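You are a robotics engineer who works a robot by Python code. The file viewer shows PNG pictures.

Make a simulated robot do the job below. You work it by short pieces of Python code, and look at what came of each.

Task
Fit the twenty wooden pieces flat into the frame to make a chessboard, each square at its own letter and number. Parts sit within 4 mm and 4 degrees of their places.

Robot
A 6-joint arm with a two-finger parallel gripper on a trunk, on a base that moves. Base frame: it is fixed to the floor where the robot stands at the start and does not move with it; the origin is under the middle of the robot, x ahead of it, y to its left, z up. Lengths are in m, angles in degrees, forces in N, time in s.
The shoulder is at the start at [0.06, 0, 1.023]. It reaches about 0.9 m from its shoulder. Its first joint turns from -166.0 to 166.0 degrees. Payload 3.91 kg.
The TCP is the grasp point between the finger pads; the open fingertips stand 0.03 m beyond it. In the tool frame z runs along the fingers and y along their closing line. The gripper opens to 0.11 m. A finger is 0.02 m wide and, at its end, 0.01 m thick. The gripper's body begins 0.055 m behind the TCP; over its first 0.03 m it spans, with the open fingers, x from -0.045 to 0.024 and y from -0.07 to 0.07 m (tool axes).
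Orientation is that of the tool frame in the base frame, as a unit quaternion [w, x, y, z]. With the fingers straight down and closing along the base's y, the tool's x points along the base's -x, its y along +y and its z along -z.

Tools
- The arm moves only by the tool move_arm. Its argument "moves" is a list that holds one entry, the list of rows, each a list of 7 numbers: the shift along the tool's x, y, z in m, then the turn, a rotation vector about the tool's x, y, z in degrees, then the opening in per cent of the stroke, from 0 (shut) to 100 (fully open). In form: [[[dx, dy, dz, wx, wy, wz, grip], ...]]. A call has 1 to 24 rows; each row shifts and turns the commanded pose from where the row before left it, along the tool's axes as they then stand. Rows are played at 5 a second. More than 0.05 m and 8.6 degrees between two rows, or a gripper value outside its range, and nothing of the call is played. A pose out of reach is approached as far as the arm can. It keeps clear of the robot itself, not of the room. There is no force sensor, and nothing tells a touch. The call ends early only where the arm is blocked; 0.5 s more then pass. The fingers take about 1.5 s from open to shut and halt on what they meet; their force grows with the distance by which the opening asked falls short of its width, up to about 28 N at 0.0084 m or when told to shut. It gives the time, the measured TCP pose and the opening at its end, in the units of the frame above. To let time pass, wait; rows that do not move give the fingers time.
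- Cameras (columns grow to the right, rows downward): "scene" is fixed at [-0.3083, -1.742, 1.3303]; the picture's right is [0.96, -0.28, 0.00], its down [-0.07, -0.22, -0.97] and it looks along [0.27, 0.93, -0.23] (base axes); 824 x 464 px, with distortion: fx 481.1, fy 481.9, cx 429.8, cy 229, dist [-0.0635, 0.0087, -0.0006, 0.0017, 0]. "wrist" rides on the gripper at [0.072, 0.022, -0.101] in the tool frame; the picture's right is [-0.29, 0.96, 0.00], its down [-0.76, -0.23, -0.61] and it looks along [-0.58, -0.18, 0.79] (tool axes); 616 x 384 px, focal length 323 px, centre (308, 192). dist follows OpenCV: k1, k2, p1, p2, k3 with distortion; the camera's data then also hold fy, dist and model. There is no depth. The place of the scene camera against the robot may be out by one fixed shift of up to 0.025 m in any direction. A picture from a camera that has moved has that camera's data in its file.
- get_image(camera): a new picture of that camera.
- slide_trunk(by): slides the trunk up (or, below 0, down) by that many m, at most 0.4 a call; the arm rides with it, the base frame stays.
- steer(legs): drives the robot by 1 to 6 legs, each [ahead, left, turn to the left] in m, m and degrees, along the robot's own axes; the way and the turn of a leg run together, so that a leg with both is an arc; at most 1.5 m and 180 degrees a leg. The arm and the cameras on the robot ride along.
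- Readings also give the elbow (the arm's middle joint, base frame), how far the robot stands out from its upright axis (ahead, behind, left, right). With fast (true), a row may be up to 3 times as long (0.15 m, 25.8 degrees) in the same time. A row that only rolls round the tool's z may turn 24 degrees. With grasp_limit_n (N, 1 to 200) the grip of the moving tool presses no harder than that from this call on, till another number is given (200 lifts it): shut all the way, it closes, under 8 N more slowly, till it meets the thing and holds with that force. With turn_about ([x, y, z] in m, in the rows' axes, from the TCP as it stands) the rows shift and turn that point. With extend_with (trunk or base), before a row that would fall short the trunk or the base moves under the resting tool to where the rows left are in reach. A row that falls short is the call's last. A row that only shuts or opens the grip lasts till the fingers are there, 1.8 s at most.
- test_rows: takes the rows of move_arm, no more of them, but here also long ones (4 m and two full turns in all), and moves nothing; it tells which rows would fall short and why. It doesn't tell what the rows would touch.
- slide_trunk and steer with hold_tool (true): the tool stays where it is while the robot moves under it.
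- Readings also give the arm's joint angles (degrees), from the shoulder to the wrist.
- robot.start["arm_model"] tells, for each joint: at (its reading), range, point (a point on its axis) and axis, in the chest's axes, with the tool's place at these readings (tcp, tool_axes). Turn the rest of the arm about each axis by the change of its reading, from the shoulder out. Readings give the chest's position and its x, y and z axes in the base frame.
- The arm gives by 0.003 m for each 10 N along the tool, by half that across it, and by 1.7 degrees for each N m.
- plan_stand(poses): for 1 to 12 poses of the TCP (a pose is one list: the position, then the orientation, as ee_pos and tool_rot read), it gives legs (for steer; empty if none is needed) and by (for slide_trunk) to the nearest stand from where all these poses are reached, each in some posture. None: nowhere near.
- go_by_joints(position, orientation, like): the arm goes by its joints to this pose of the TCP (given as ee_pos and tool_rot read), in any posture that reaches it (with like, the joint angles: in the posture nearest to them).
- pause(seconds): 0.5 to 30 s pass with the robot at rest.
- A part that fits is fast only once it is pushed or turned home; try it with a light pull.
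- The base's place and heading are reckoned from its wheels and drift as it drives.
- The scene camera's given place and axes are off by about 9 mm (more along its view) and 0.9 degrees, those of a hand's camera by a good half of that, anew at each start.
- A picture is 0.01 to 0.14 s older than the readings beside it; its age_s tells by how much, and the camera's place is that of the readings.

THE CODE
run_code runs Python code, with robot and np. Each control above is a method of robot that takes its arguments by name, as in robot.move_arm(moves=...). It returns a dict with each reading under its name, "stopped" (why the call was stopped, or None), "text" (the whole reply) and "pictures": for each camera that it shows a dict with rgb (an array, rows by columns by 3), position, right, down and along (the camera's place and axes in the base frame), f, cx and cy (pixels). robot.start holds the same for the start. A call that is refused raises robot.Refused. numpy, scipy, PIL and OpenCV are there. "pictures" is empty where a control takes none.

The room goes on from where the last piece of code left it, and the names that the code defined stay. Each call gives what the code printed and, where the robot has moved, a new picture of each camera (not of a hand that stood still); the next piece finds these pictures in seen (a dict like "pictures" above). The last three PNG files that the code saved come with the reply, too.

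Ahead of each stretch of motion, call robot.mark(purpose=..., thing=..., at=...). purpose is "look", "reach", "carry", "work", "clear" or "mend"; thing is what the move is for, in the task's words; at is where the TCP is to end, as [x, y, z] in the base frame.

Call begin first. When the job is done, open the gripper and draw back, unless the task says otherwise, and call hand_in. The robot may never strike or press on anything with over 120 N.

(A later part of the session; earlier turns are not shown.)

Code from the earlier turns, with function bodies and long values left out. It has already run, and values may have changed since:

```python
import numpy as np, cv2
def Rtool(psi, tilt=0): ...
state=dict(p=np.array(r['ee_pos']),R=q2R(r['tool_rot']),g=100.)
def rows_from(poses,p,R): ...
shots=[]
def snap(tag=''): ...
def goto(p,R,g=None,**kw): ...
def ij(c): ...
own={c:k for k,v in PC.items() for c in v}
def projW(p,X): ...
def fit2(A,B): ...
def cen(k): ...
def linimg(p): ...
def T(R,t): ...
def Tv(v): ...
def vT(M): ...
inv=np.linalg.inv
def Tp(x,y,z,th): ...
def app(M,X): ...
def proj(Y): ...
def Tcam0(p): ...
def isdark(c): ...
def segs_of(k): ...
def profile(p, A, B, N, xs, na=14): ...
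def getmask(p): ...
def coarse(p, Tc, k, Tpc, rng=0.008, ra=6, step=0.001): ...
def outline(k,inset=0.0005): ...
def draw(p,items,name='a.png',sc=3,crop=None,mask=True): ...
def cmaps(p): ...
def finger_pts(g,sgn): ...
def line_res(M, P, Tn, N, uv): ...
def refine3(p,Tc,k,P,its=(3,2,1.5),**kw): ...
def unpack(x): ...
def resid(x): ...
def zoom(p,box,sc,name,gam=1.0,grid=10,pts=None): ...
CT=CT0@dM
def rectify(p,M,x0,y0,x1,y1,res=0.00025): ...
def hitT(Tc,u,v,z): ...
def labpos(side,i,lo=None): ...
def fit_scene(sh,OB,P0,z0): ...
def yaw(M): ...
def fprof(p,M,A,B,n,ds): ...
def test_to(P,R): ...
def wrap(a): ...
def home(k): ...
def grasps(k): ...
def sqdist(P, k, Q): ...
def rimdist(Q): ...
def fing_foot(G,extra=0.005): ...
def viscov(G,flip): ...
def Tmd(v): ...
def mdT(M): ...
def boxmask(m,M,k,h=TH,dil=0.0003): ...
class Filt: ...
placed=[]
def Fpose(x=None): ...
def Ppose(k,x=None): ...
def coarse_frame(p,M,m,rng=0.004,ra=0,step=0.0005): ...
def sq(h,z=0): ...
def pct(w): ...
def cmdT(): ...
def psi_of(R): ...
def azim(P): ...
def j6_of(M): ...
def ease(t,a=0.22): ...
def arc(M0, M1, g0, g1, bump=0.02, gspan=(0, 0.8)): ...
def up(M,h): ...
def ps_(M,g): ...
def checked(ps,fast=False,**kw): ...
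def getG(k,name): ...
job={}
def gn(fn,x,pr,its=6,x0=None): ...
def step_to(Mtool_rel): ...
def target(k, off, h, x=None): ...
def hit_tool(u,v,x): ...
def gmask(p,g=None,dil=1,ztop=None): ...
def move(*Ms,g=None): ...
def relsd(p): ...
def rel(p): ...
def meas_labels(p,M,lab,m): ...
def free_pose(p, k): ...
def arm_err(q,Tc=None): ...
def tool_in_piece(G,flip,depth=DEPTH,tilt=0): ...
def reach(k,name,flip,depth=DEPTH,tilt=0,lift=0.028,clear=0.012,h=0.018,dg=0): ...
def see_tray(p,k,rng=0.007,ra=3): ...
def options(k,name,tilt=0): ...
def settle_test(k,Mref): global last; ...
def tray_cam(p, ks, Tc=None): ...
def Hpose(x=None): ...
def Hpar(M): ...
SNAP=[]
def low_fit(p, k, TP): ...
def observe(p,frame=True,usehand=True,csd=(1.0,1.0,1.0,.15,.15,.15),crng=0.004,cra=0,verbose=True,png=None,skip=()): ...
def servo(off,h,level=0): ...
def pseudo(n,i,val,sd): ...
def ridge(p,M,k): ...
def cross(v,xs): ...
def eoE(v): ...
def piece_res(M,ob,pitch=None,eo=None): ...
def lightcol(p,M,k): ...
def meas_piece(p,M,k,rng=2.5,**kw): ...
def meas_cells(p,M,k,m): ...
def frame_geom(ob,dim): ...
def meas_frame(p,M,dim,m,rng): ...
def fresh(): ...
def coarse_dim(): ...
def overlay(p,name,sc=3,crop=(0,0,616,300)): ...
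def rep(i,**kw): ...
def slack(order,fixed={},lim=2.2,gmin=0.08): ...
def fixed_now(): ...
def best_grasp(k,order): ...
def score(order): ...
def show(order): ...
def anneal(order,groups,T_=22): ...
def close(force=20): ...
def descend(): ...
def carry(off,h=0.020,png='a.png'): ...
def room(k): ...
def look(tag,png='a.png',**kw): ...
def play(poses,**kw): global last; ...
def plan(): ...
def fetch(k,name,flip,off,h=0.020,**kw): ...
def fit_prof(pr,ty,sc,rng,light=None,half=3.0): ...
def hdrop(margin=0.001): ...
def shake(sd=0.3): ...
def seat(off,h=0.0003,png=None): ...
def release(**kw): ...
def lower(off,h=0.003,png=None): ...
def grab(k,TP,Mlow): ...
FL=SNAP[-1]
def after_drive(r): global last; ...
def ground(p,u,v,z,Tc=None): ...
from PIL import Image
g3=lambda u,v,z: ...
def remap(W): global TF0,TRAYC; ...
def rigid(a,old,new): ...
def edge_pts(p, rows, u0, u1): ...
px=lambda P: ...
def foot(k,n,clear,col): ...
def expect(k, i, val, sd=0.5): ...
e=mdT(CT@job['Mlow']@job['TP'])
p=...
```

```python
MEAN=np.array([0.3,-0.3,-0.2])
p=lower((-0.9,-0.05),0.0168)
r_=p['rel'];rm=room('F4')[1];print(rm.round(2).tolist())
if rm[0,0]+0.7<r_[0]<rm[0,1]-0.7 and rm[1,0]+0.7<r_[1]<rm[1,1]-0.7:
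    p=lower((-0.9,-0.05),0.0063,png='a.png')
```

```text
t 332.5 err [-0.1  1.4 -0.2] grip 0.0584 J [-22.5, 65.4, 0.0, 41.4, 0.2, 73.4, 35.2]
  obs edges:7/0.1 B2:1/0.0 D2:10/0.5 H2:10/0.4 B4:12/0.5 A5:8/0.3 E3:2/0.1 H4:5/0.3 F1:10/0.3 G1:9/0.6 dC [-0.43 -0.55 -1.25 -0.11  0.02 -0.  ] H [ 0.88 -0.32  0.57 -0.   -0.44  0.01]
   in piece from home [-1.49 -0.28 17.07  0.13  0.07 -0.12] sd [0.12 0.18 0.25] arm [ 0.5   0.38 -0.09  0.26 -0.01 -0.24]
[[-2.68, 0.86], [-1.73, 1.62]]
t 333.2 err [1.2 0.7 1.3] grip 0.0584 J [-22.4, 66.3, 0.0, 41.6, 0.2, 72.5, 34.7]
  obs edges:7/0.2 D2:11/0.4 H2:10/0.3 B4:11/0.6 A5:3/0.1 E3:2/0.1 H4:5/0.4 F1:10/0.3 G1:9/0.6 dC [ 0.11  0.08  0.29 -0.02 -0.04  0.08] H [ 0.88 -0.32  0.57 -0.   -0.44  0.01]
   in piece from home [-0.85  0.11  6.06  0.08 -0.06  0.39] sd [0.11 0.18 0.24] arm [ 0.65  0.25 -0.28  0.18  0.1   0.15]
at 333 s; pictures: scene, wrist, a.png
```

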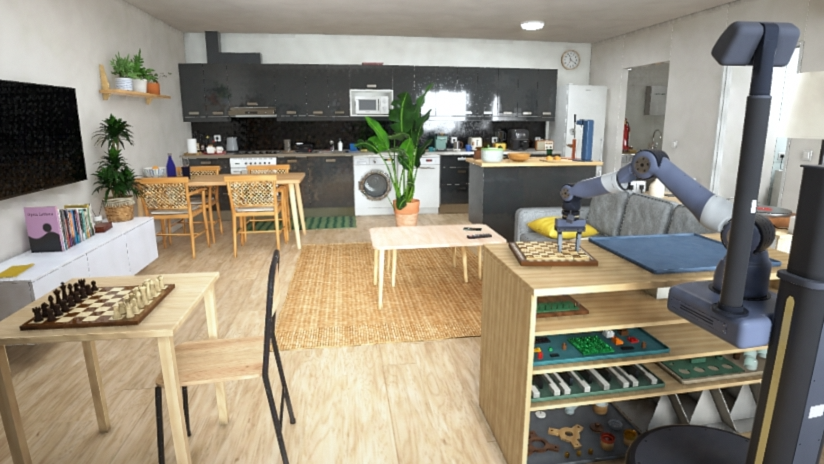

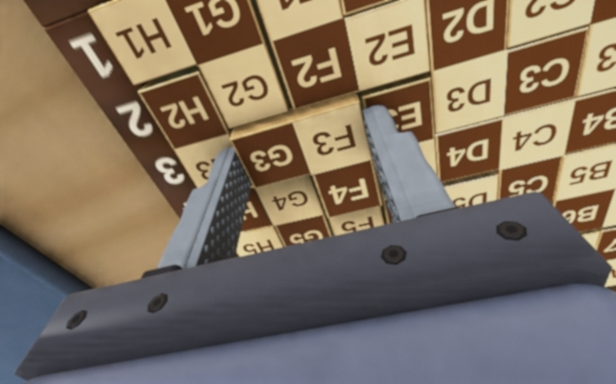

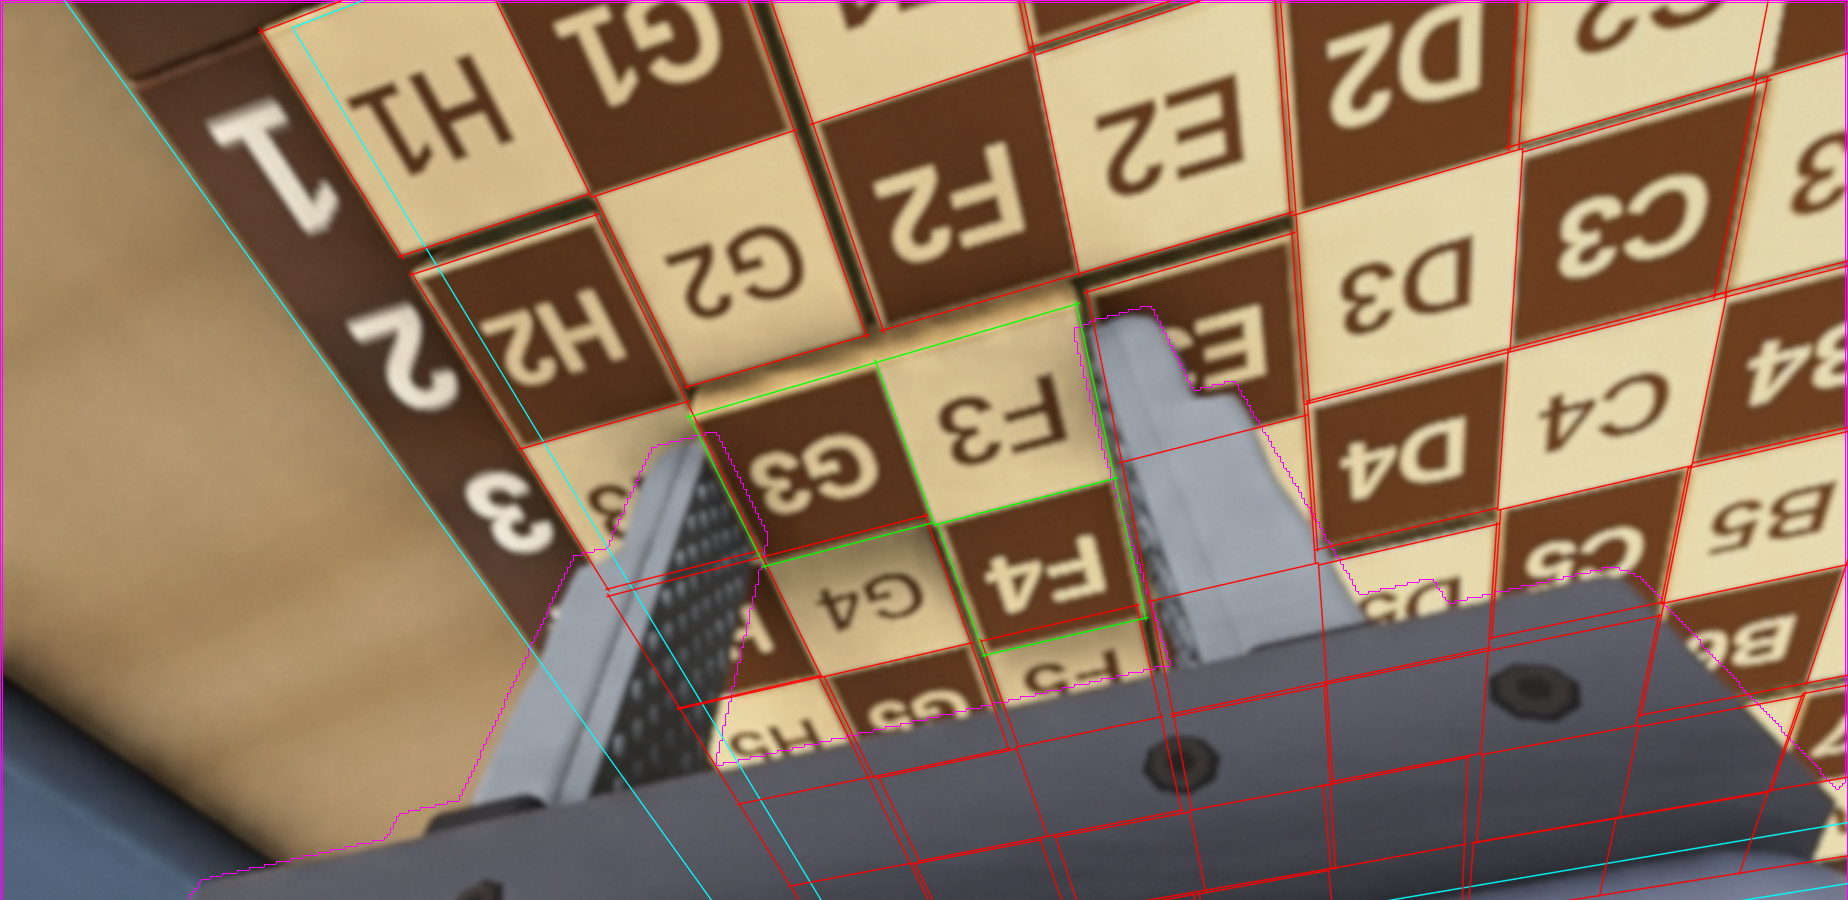

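```python
print(release(png='a.png'))
pm=[s for s in shots if s['tag']=='after shift'][0];m=getmask(pm)
Fp=Fpose();g=np.linspace(-0.122,0.122,25);PTS=np.array([[x,y,0.008] for x in g for y in g]);PW=app(Fp,PTS)
best=[];M0=cmdT();ps0=psi_of(M0[:3,:3])
for dps in(0,8,16,24):
  for z in np.arange(1.0,1.16,0.02):
    for dx in np.arange(-0.08,0.06,0.01):
      for dy in np.arange(-0.16,0.02,0.01):
        P=app(Fp,np.array([dx,dy,0]));M=T(Rtool(ps0+dps),[P[0],P[1],z]);uv=proj(app(inv(M@CT),PW)).round().astype(int)
        ok=(uv[:,0]>=2)&(uv[:,0]<614)&(uv[:,1]>=2)&(uv[:,1]<382);v=np.zeros(len(uv),bool);v[ok]=m[uv[ok,1],uv[ok,0]]==0
        best.append((v.mean(),z,dps,dx,dy))
best=np.array(best)
for z in np.unique(best[:,1]): b=best[best[:,1]==z];print(b[b[:,0].argmax()].round(3))
```

```text
t 333.8 err [1.2 0.4 1.1] grip 0.0666 J [-22.4, 66.3, 0.0, 41.6, 0.1, 72.5, 34.7]
  obs edges:7/0.1 D2:11/0.4 H2:10/0.3 B4:9/0.5 A5:3/0.1 E3:3/0.1 H4:8/0.7 F1:10/0.3 G1:10/0.5 F4:16/0.4 dC [ 0.06  0.09  0.3  -0.05 -0.02  0.08] 
  laid F4 [-0.32  0.23  0.33] free fit [-0.19  0.68 -0.81  0.99  0.12  0.54] sd z,tilt [0.39 0.57 0.57] 20 0.15 zp [8.05] arm [ 0.42  0.29 -0.47  0.14  0.14  0.17]
  all {'F8': [0.9, 0.6, -0.1], 'H5': [0.7, 0.6, -0.2], 'A1': [-0.9, -0.8, -0.3], 'C1': [-1.3, -1.0, 0.1], 'B2': [0.7, -1.2, -0.1], 'D2': [-1.6, -1.0, 0.2], 'A3': [-0.4, -0.3, 0.0], 'H2': [0.0, 0.8, -0.1], 'E6': [-1.6, 0.9, -0.4], 'B4': [-1.4, -1.4, -0.0], 'A5': [-0.8, -1.5, 0.0], 'B7': [-1.2, 0.9, -0.2], 'D7': [0.5, 0.6, 0.5], 'A7': [-0.3, 0.3, -0.6], 'E3': [-1.8, 1.1, 0.0], 'F5': [-0.4, 0.8, 0.1], 'H4': [0.7, 1.3, -0.0], 'F1': [-1.8, -0.9, -0.1], 'G1': [-0.2, -0.9, 0.0], 'F4': [-0.3, 0.2, 0.3]} [120.04 146.08   6.55   1.11]
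True
[ 0.914  1.     0.    -0.05  -0.07 ]
[ 0.96  1.02  0.   -0.04 -0.09]
[ 0.982  1.04   0.    -0.04  -0.11 ]
[ 0.995  1.06   8.    -0.02  -0.12 ]
[ 1.    1.08  0.   -0.04 -0.15]
[ 1.    1.1   0.   -0.05 -0.16]
[ 1.    1.12  0.   -0.06 -0.16]
[ 1.    1.14  0.   -0.08 -0.16]
at 334 s; pictures: scene, wrist, a.png
```

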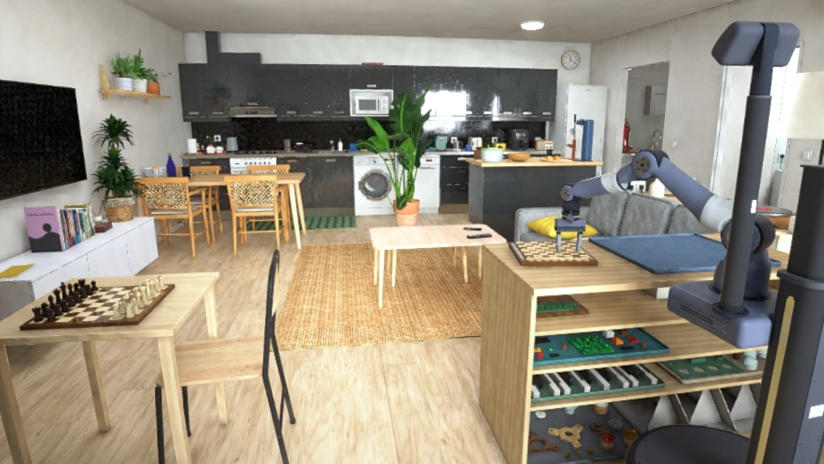

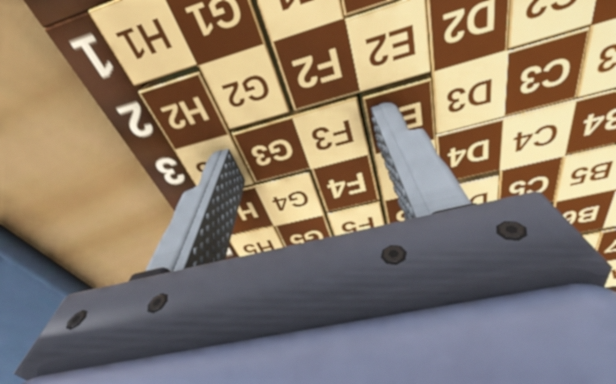

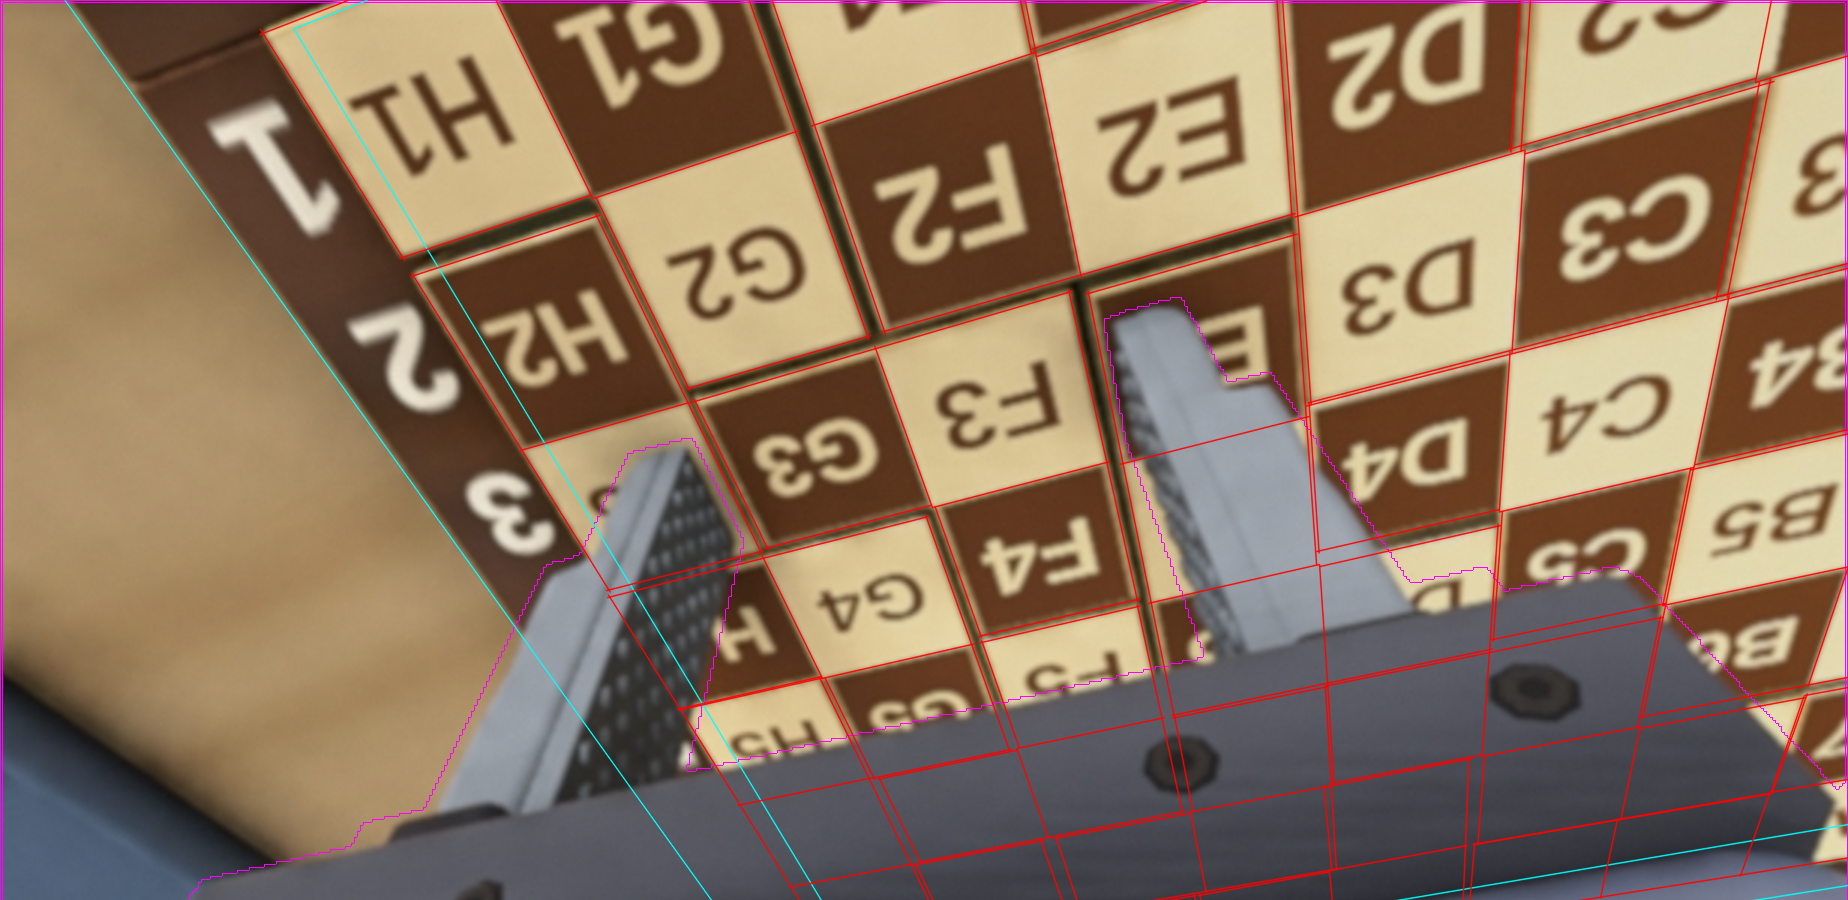

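```python
M0=cmdT();P=app(Fp,np.array([-0.025,-0.125,0]));M1=T(Rtool(ps0+6),[P[0],P[1],1.06])
robot.mark(purpose='clear',thing='the finished chessboard',at=M1[:3,3].round(4).tolist())
ps,fast=arc(up(M0,0.028),M1,state['g'],100,bump=0.01,gspan=(0.05,0.8))
checked([ps_(up(M0,0.008),state['g']),ps_(up(M0,0.028),state['g'])]+ps,fast)
p=snap('final');p['cmd']=cmdT();p['rgb']=np.mean([p['rgb'].astype(float)]+[snap('x')['rgb'].astype(float) for i in range(3)],0).round().astype(np.uint8)
shake(0.8);FL.noise('F',[.7,.7,.5,.1,.1,.1]);observe(p)
for k in placed:
    e,sd_,n,rms=free_pose(p,k);print(k,FL.g(k).round(1),'free',e.round(1),'sd z,tilt',sd_[2:5].round(1),n,round(rms,2))
res=0.00025;xs=np.arange(-0.155,0.155,res);X,Y=np.meshgrid(xs,-xs)
uv=proj(app(p['MF'],np.c_[X.ravel(),Y.ravel(),np.full(X.size,0.008)])).reshape(*X.shape,2).astype(np.float32)
im=cv2.remap(p['rgb'],uv[...,0],uv[...,1],cv2.INTER_CUBIC).copy()
Image.fromarray(im).save('a.png')
```

```text
t 335.8 err [ 1.8  1.2 -0.4] grip 0.1101 J [-33.2, 56.5, 0.0, 25.6, -0.1, 97.8, 39.6]
  obs edges:27/0.4 labels:4/0.5 F8:19/1.2 H5:9/0.3 A1:8/0.1 C1:8/0.5 B2:6/1.2 D2:10/0.6 A3:7/0.6 H2:8/1.1 E6:8/0.3 B4:17/0.7 A5:14/0.3 B7:16/0.6 D7:10/0.7 A7:20/0.6 E3:11/0.6 F5:6/0.6 H4:12/0.9 F1:4/0.1 G1:8/1.9 F4:9/1.8 dC [ 0.3   0.08  0.05 -0.02  0.05  0.07] 
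F8 [0.8 0.5 0.6] free [ 0.2 -1.2  2.  -0.3  0.3  1.3] sd z,tilt [1.7 0.5 0.7] 19 0.38
H5 [ 0.6  0.8 -0.1] free [0.5 0.8 0.3 1.4 0.8 0.6] sd z,tilt [2.  0.6 0.9] 17 0.18
A1 [-0.5 -0.9 -0.1] free [ 0.5 -3.   5.9  4.5 -2.1 -1.3] sd z,tilt [2.  1.2 1.5] 17 0.45
C1 [-1.1 -2.7  0. ] free [-1.2 -0.2  2.   0.9 -0.   0.3] sd z,tilt [1.2 2.9 1.5] 12 0.22
B2 [-0.7 -1.3  0.3] free [-0.3 -3.6  6.3  2.3 -1.8  0.5] sd z,tilt [1.9 1.2 1.4] 18 0.49
D2 [-1.5 -0.9 -0.1] free [-1.6 -2.6  4.1  3.9 -2.2 -0.2] sd z,tilt [1.6 1.2 1.3] 14 0.12
A3 [-0.5 -1.4  0.1] free [ 0.5 -3.3  3.9  1.7  0.7 -0. ] sd z,tilt [2.4 1.2 1.7] 11 0.17
H2 [-0.1  0.9 -0.3] free [-0.   1.2 -0.6 -1.3 -2.5 -1.5] sd z,tilt [2.4 1.1 1.4] 12 0.44
E6 [-1.7  0.9 -0.4] free [-2.2 -0.6  2.   1.2 -0.1 -0.2] sd z,tilt [1.7 0.6 0.7] 20 0.19
B4 [-1.1 -1.3 -0.1] free [-1.1 -2.6  3.4  4.7 -0.2 -0. ] sd z,tilt [1.  0.8 1. ] 21 0.27
A5 [-0.6 -1.5  0. ] free [-0.2 -2.9  2.1 -0.5 -0.1  0.1] sd z,tilt [1.4 0.6 0.6] 20 0.14
B7 [-1.   0.8 -0.2] free [-1.  -2.2  4.  -0.1 -0.9 -0.7] sd z,tilt [1.3 0.5 0.6] 26 0.35
D7 [-0.9  0.5  0. ] free [-1.3 -2.6  3.3  0.9  1.9  0.5] sd z,tilt [1.7 0.5 0.7] 20 0.16
A7 [-0.3  0.5  0.2] free [-0.2 -0.2  0.7 -0.1  0.1  0.2] sd z,tilt [0.9 0.6 0.6] 24 0.33
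E3 [-1.8  1.2 -0.4] free [-2.2  0.5  1.5  0.8 -0.  -0.7] sd z,tilt [1.8 0.7 0.8] 21 0.3
F5 [-0.4  1.   0.2] free [-0.1  1.9 -1.1  2.5  1.3  0.8] sd z,tilt [2.  0.7 0.7] 18 0.19
H4 [ 0.8  1.5 -0.2] free [ 2.2  3.3 -3.1  2.4 -1.  -0.4] sd z,tilt [1.9 0.8 0.9] 16 0.24
F1 [-1.5 -0.7 -0. ] free [-1.7 -0.8 -0.   0.7 -2.5 -0.4] sd z,tilt [1.7 1.5 1.6] 16 0.73
G1 [ 0.  -1.1 -0.8] free [-0.9 -1.9  2.5 -1.6  1.1 -1.1] sd z,tilt [1.6 1.  0.9] 16 0.36
F4 [-0.2  0.5  0.6] free [ 0.1  1.   0.4  3.8 -6.4  0.1] sd z,tilt [2.1 1.2 1.6] 15 0.58
at 336 s; pictures: scene, wrist, a.png
```

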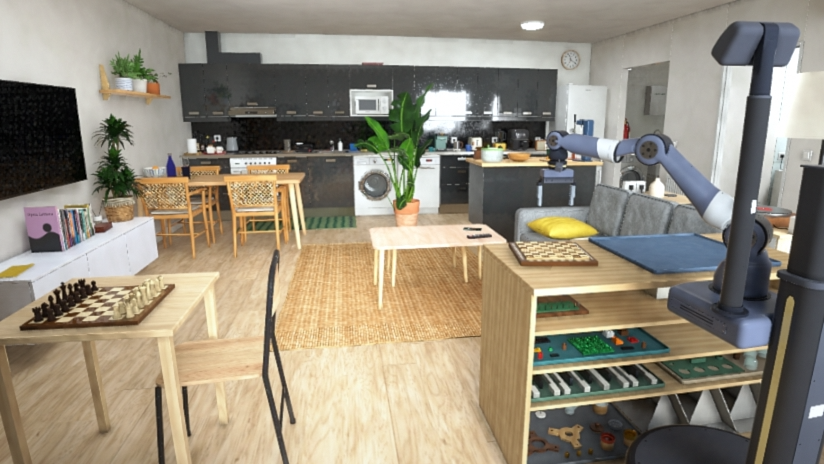

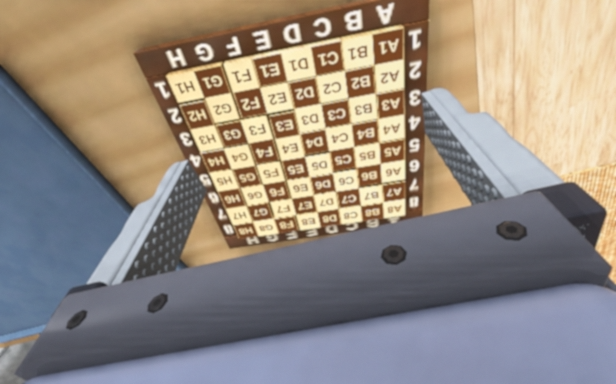

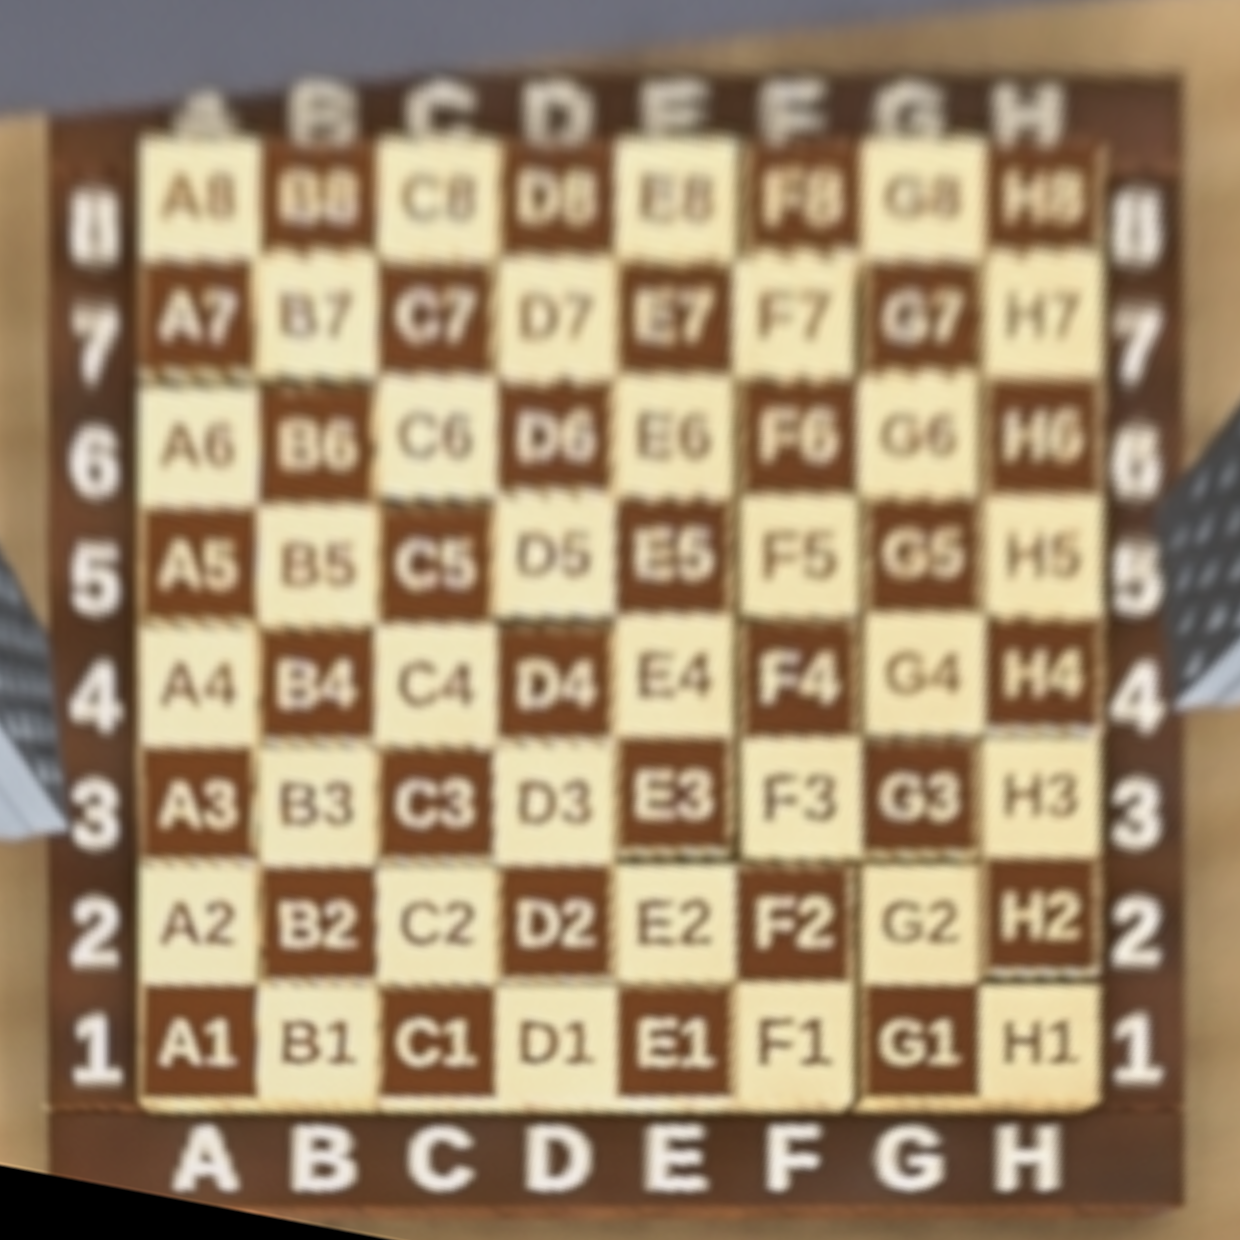

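```python
from scipy import ndimage as ni
g=im.astype(float).mean(2);FLc=SNAP[-1];rows=[]
for a in range(8):
  for b in range(8):
    if (a+b)%2: continue
    c=chr(65+a)+str(b+1);k=own[c];cx,cy=(a-3.5)*30,(b-3.5)*30;u,v=(cx+155)*4,(155-cy)*4
    # label centre: bounding box of the bright glyphs inside the dark square
    w=g[int(v-44):int(v+45),int(u-50):int(u+51)];m_=w>0.5*(np.percentile(w,10)+np.percentile(w,95));lab,n=ni.label(m_)
    keep=[i+1 for i,s in enumerate(ni.find_objects(lab)) if s[0].start>0 and s[0].stop<89 and s[1].start>0 and s[1].stop<101 and (lab==i+1).sum()>150]
    if not keep: continue
    yy,xx=np.nonzero(np.isin(lab,keep));d=np.array([(xx.min()+xx.max())/2-50,44-(yy.min()+yy.max())/2])/4
    rows.append((c,k,d,FLc.g(k)[:2]))
D=np.array([r[2]-r[3] for r in rows]);off=np.median(D,0);print('common offset',off.round(2))
for (c,k,d,f),e in zip(rows,D): print(c,k,'seen',(d-off).round(1),'close-up',f.round(1),'diff',(e-off).round(1))
print('max offset',max(np.linalg.norm(FLc.g(k)[:2]) for k in placed).round(2),'max yaw',max(abs(FLc.g(k)[2]) for k in placed).round(2),len(placed))
s=seen['scene']['rgb'];Image.fromarray(s[225:285,495:700]).resize((1640,480),Image.LANCZOS).save('b.png')
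```

```text
common offset [0.07 0.43]
A1 A1 seen [-0.9 -0.9] close-up [-0.9 -0.8] diff [-0.  -0.1]
A3 A3 seen [-0.6 -1.4] close-up [-0.4 -0.3] diff [-0.2 -1.2]
A5 A5 seen [-0.6 -1.6] close-up [-0.8 -1.5] diff [ 0.2 -0. ]
A7 A7 seen [-0.7  0.7] close-up [-0.3  0.3] diff [-0.4  0.4]
B2 B2 seen [-0.9 -1.4] close-up [ 0.7 -1.2] diff [-1.7 -0.3]
B4 B4 seen [-1.2 -1.3] close-up [-1.4 -1.4] diff [0.2 0.1]
B6 A5 seen [-0.8 -1.3] close-up [-0.8 -1.5] diff [-0.   0.2]
B8 A7 seen [-0.6  0.6] close-up [-0.3  0.3] diff [-0.3  0.2]
C1 C1 seen [-1.2 -0.8] close-up [-1.3 -1. ] diff [0.1 0.2]
C3 D2 seen [-1.4 -1.1] close-up [-1.6 -1. ] diff [ 0.1 -0.1]
C5 B4 seen [-1.2 -1.4] close-up [-1.4 -1.4] diff [ 0.2 -0. ]
C7 B7 seen [-1.3  0.8] close-up [-1.2  0.9] diff [-0.1 -0.1]
D2 D2 seen [-1.3 -1.2] close-up [-1.6 -1. ] diff [ 0.3 -0.2]
D4 B4 seen [-1.2 -1.3] close-up [-1.4 -1.4] diff [0.2 0.1]
D6 B7 seen [-1.2  0.7] close-up [-1.2  0.9] diff [ 0.  -0.2]
D8 D7 seen [-1.1  0.4] close-up [0.5 0.6] diff [-1.6 -0.1]
E1 C1 seen [-1.3 -0.9] close-up [-1.3 -1. ] diff [0. 0.]
E3 E3 seen [-1.7  0.9] close-up [-1.8  1.1] diff [ 0.1 -0.1]
E5 E3 seen [-1.7  1.3] close-up [-1.8  1.1] diff [0.1 0.2]
E7 E6 seen [-1.7  0.7] close-up [-1.6  0.9] diff [-0.1 -0.2]
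F2 F1 seen [-1.6 -0.8] close-up [-1.8 -0.9] diff [0.2 0.1]
F4 F4 seen [-0.2  0.4] close-up [-0.3  0.2] diff [0.1 0.2]
F6 F5 seen [-0.3  0.9] close-up [-0.4  0.8] diff [0.1 0.1]
F8 F8 seen [0.6 0.3] close-up [0.9 0.6] diff [-0.3 -0.3]
G1 G1 seen [-0.4 -0.9] close-up [-0.2 -0.9] diff [-0.3 -0. ]
G3 F4 seen [-0.3  0.4] close-up [-0.3  0.2] diff [-0.   0.2]
G5 H4 seen [0.4 1.6] close-up [0.7 1.3] diff [-0.2  0.3]
G7 F8 seen [0.4 0.7] close-up [0.9 0.6] diff [-0.4  0.1]
H2 H2 seen [0.1 0.7] close-up [0.  0.8] diff [ 0.  -0.1]
H4 H4 seen [0.7 1.4] close-up [0.7 1.3] diff [0.  0.1]
H6 H5 seen [0.7 0.9] close-up [0.7 0.6] diff [-0.   0.3]
H8 F8 seen [0.7 0.6] close-up [0.9 0.6] diff [-0.2 -0.1]
max offset 2.11 max yaw 0.55 20
at 336 s; pictures: b.png
```

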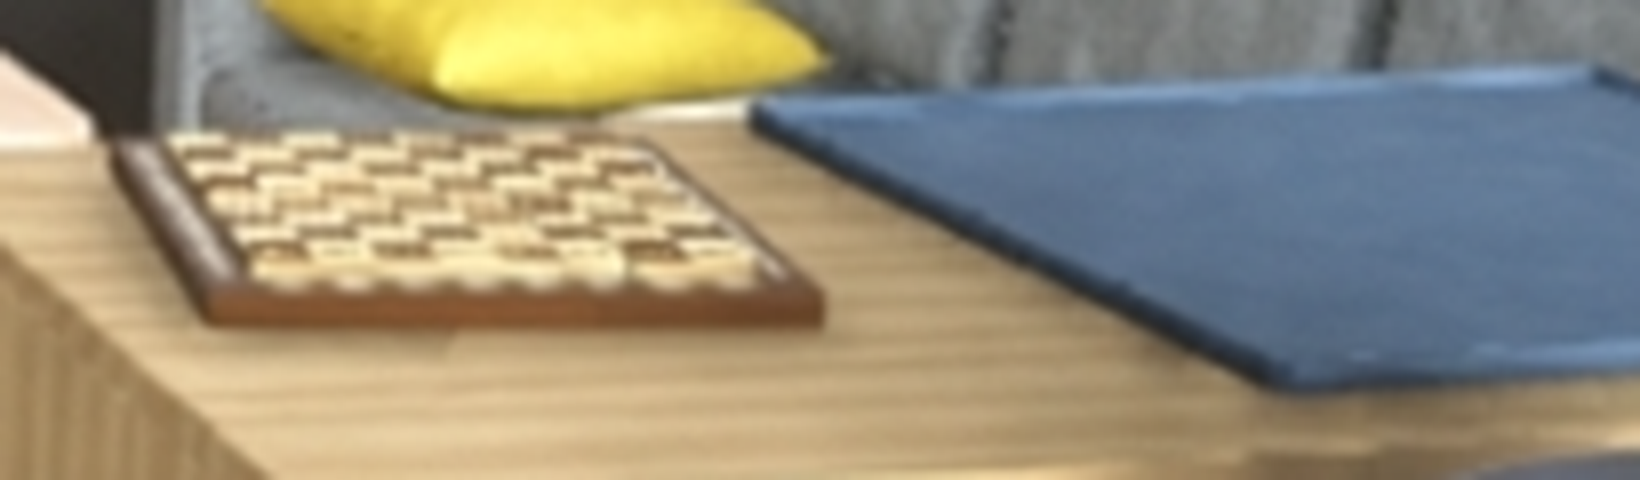

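Request:
hand_in()

```text
Handed in.
```

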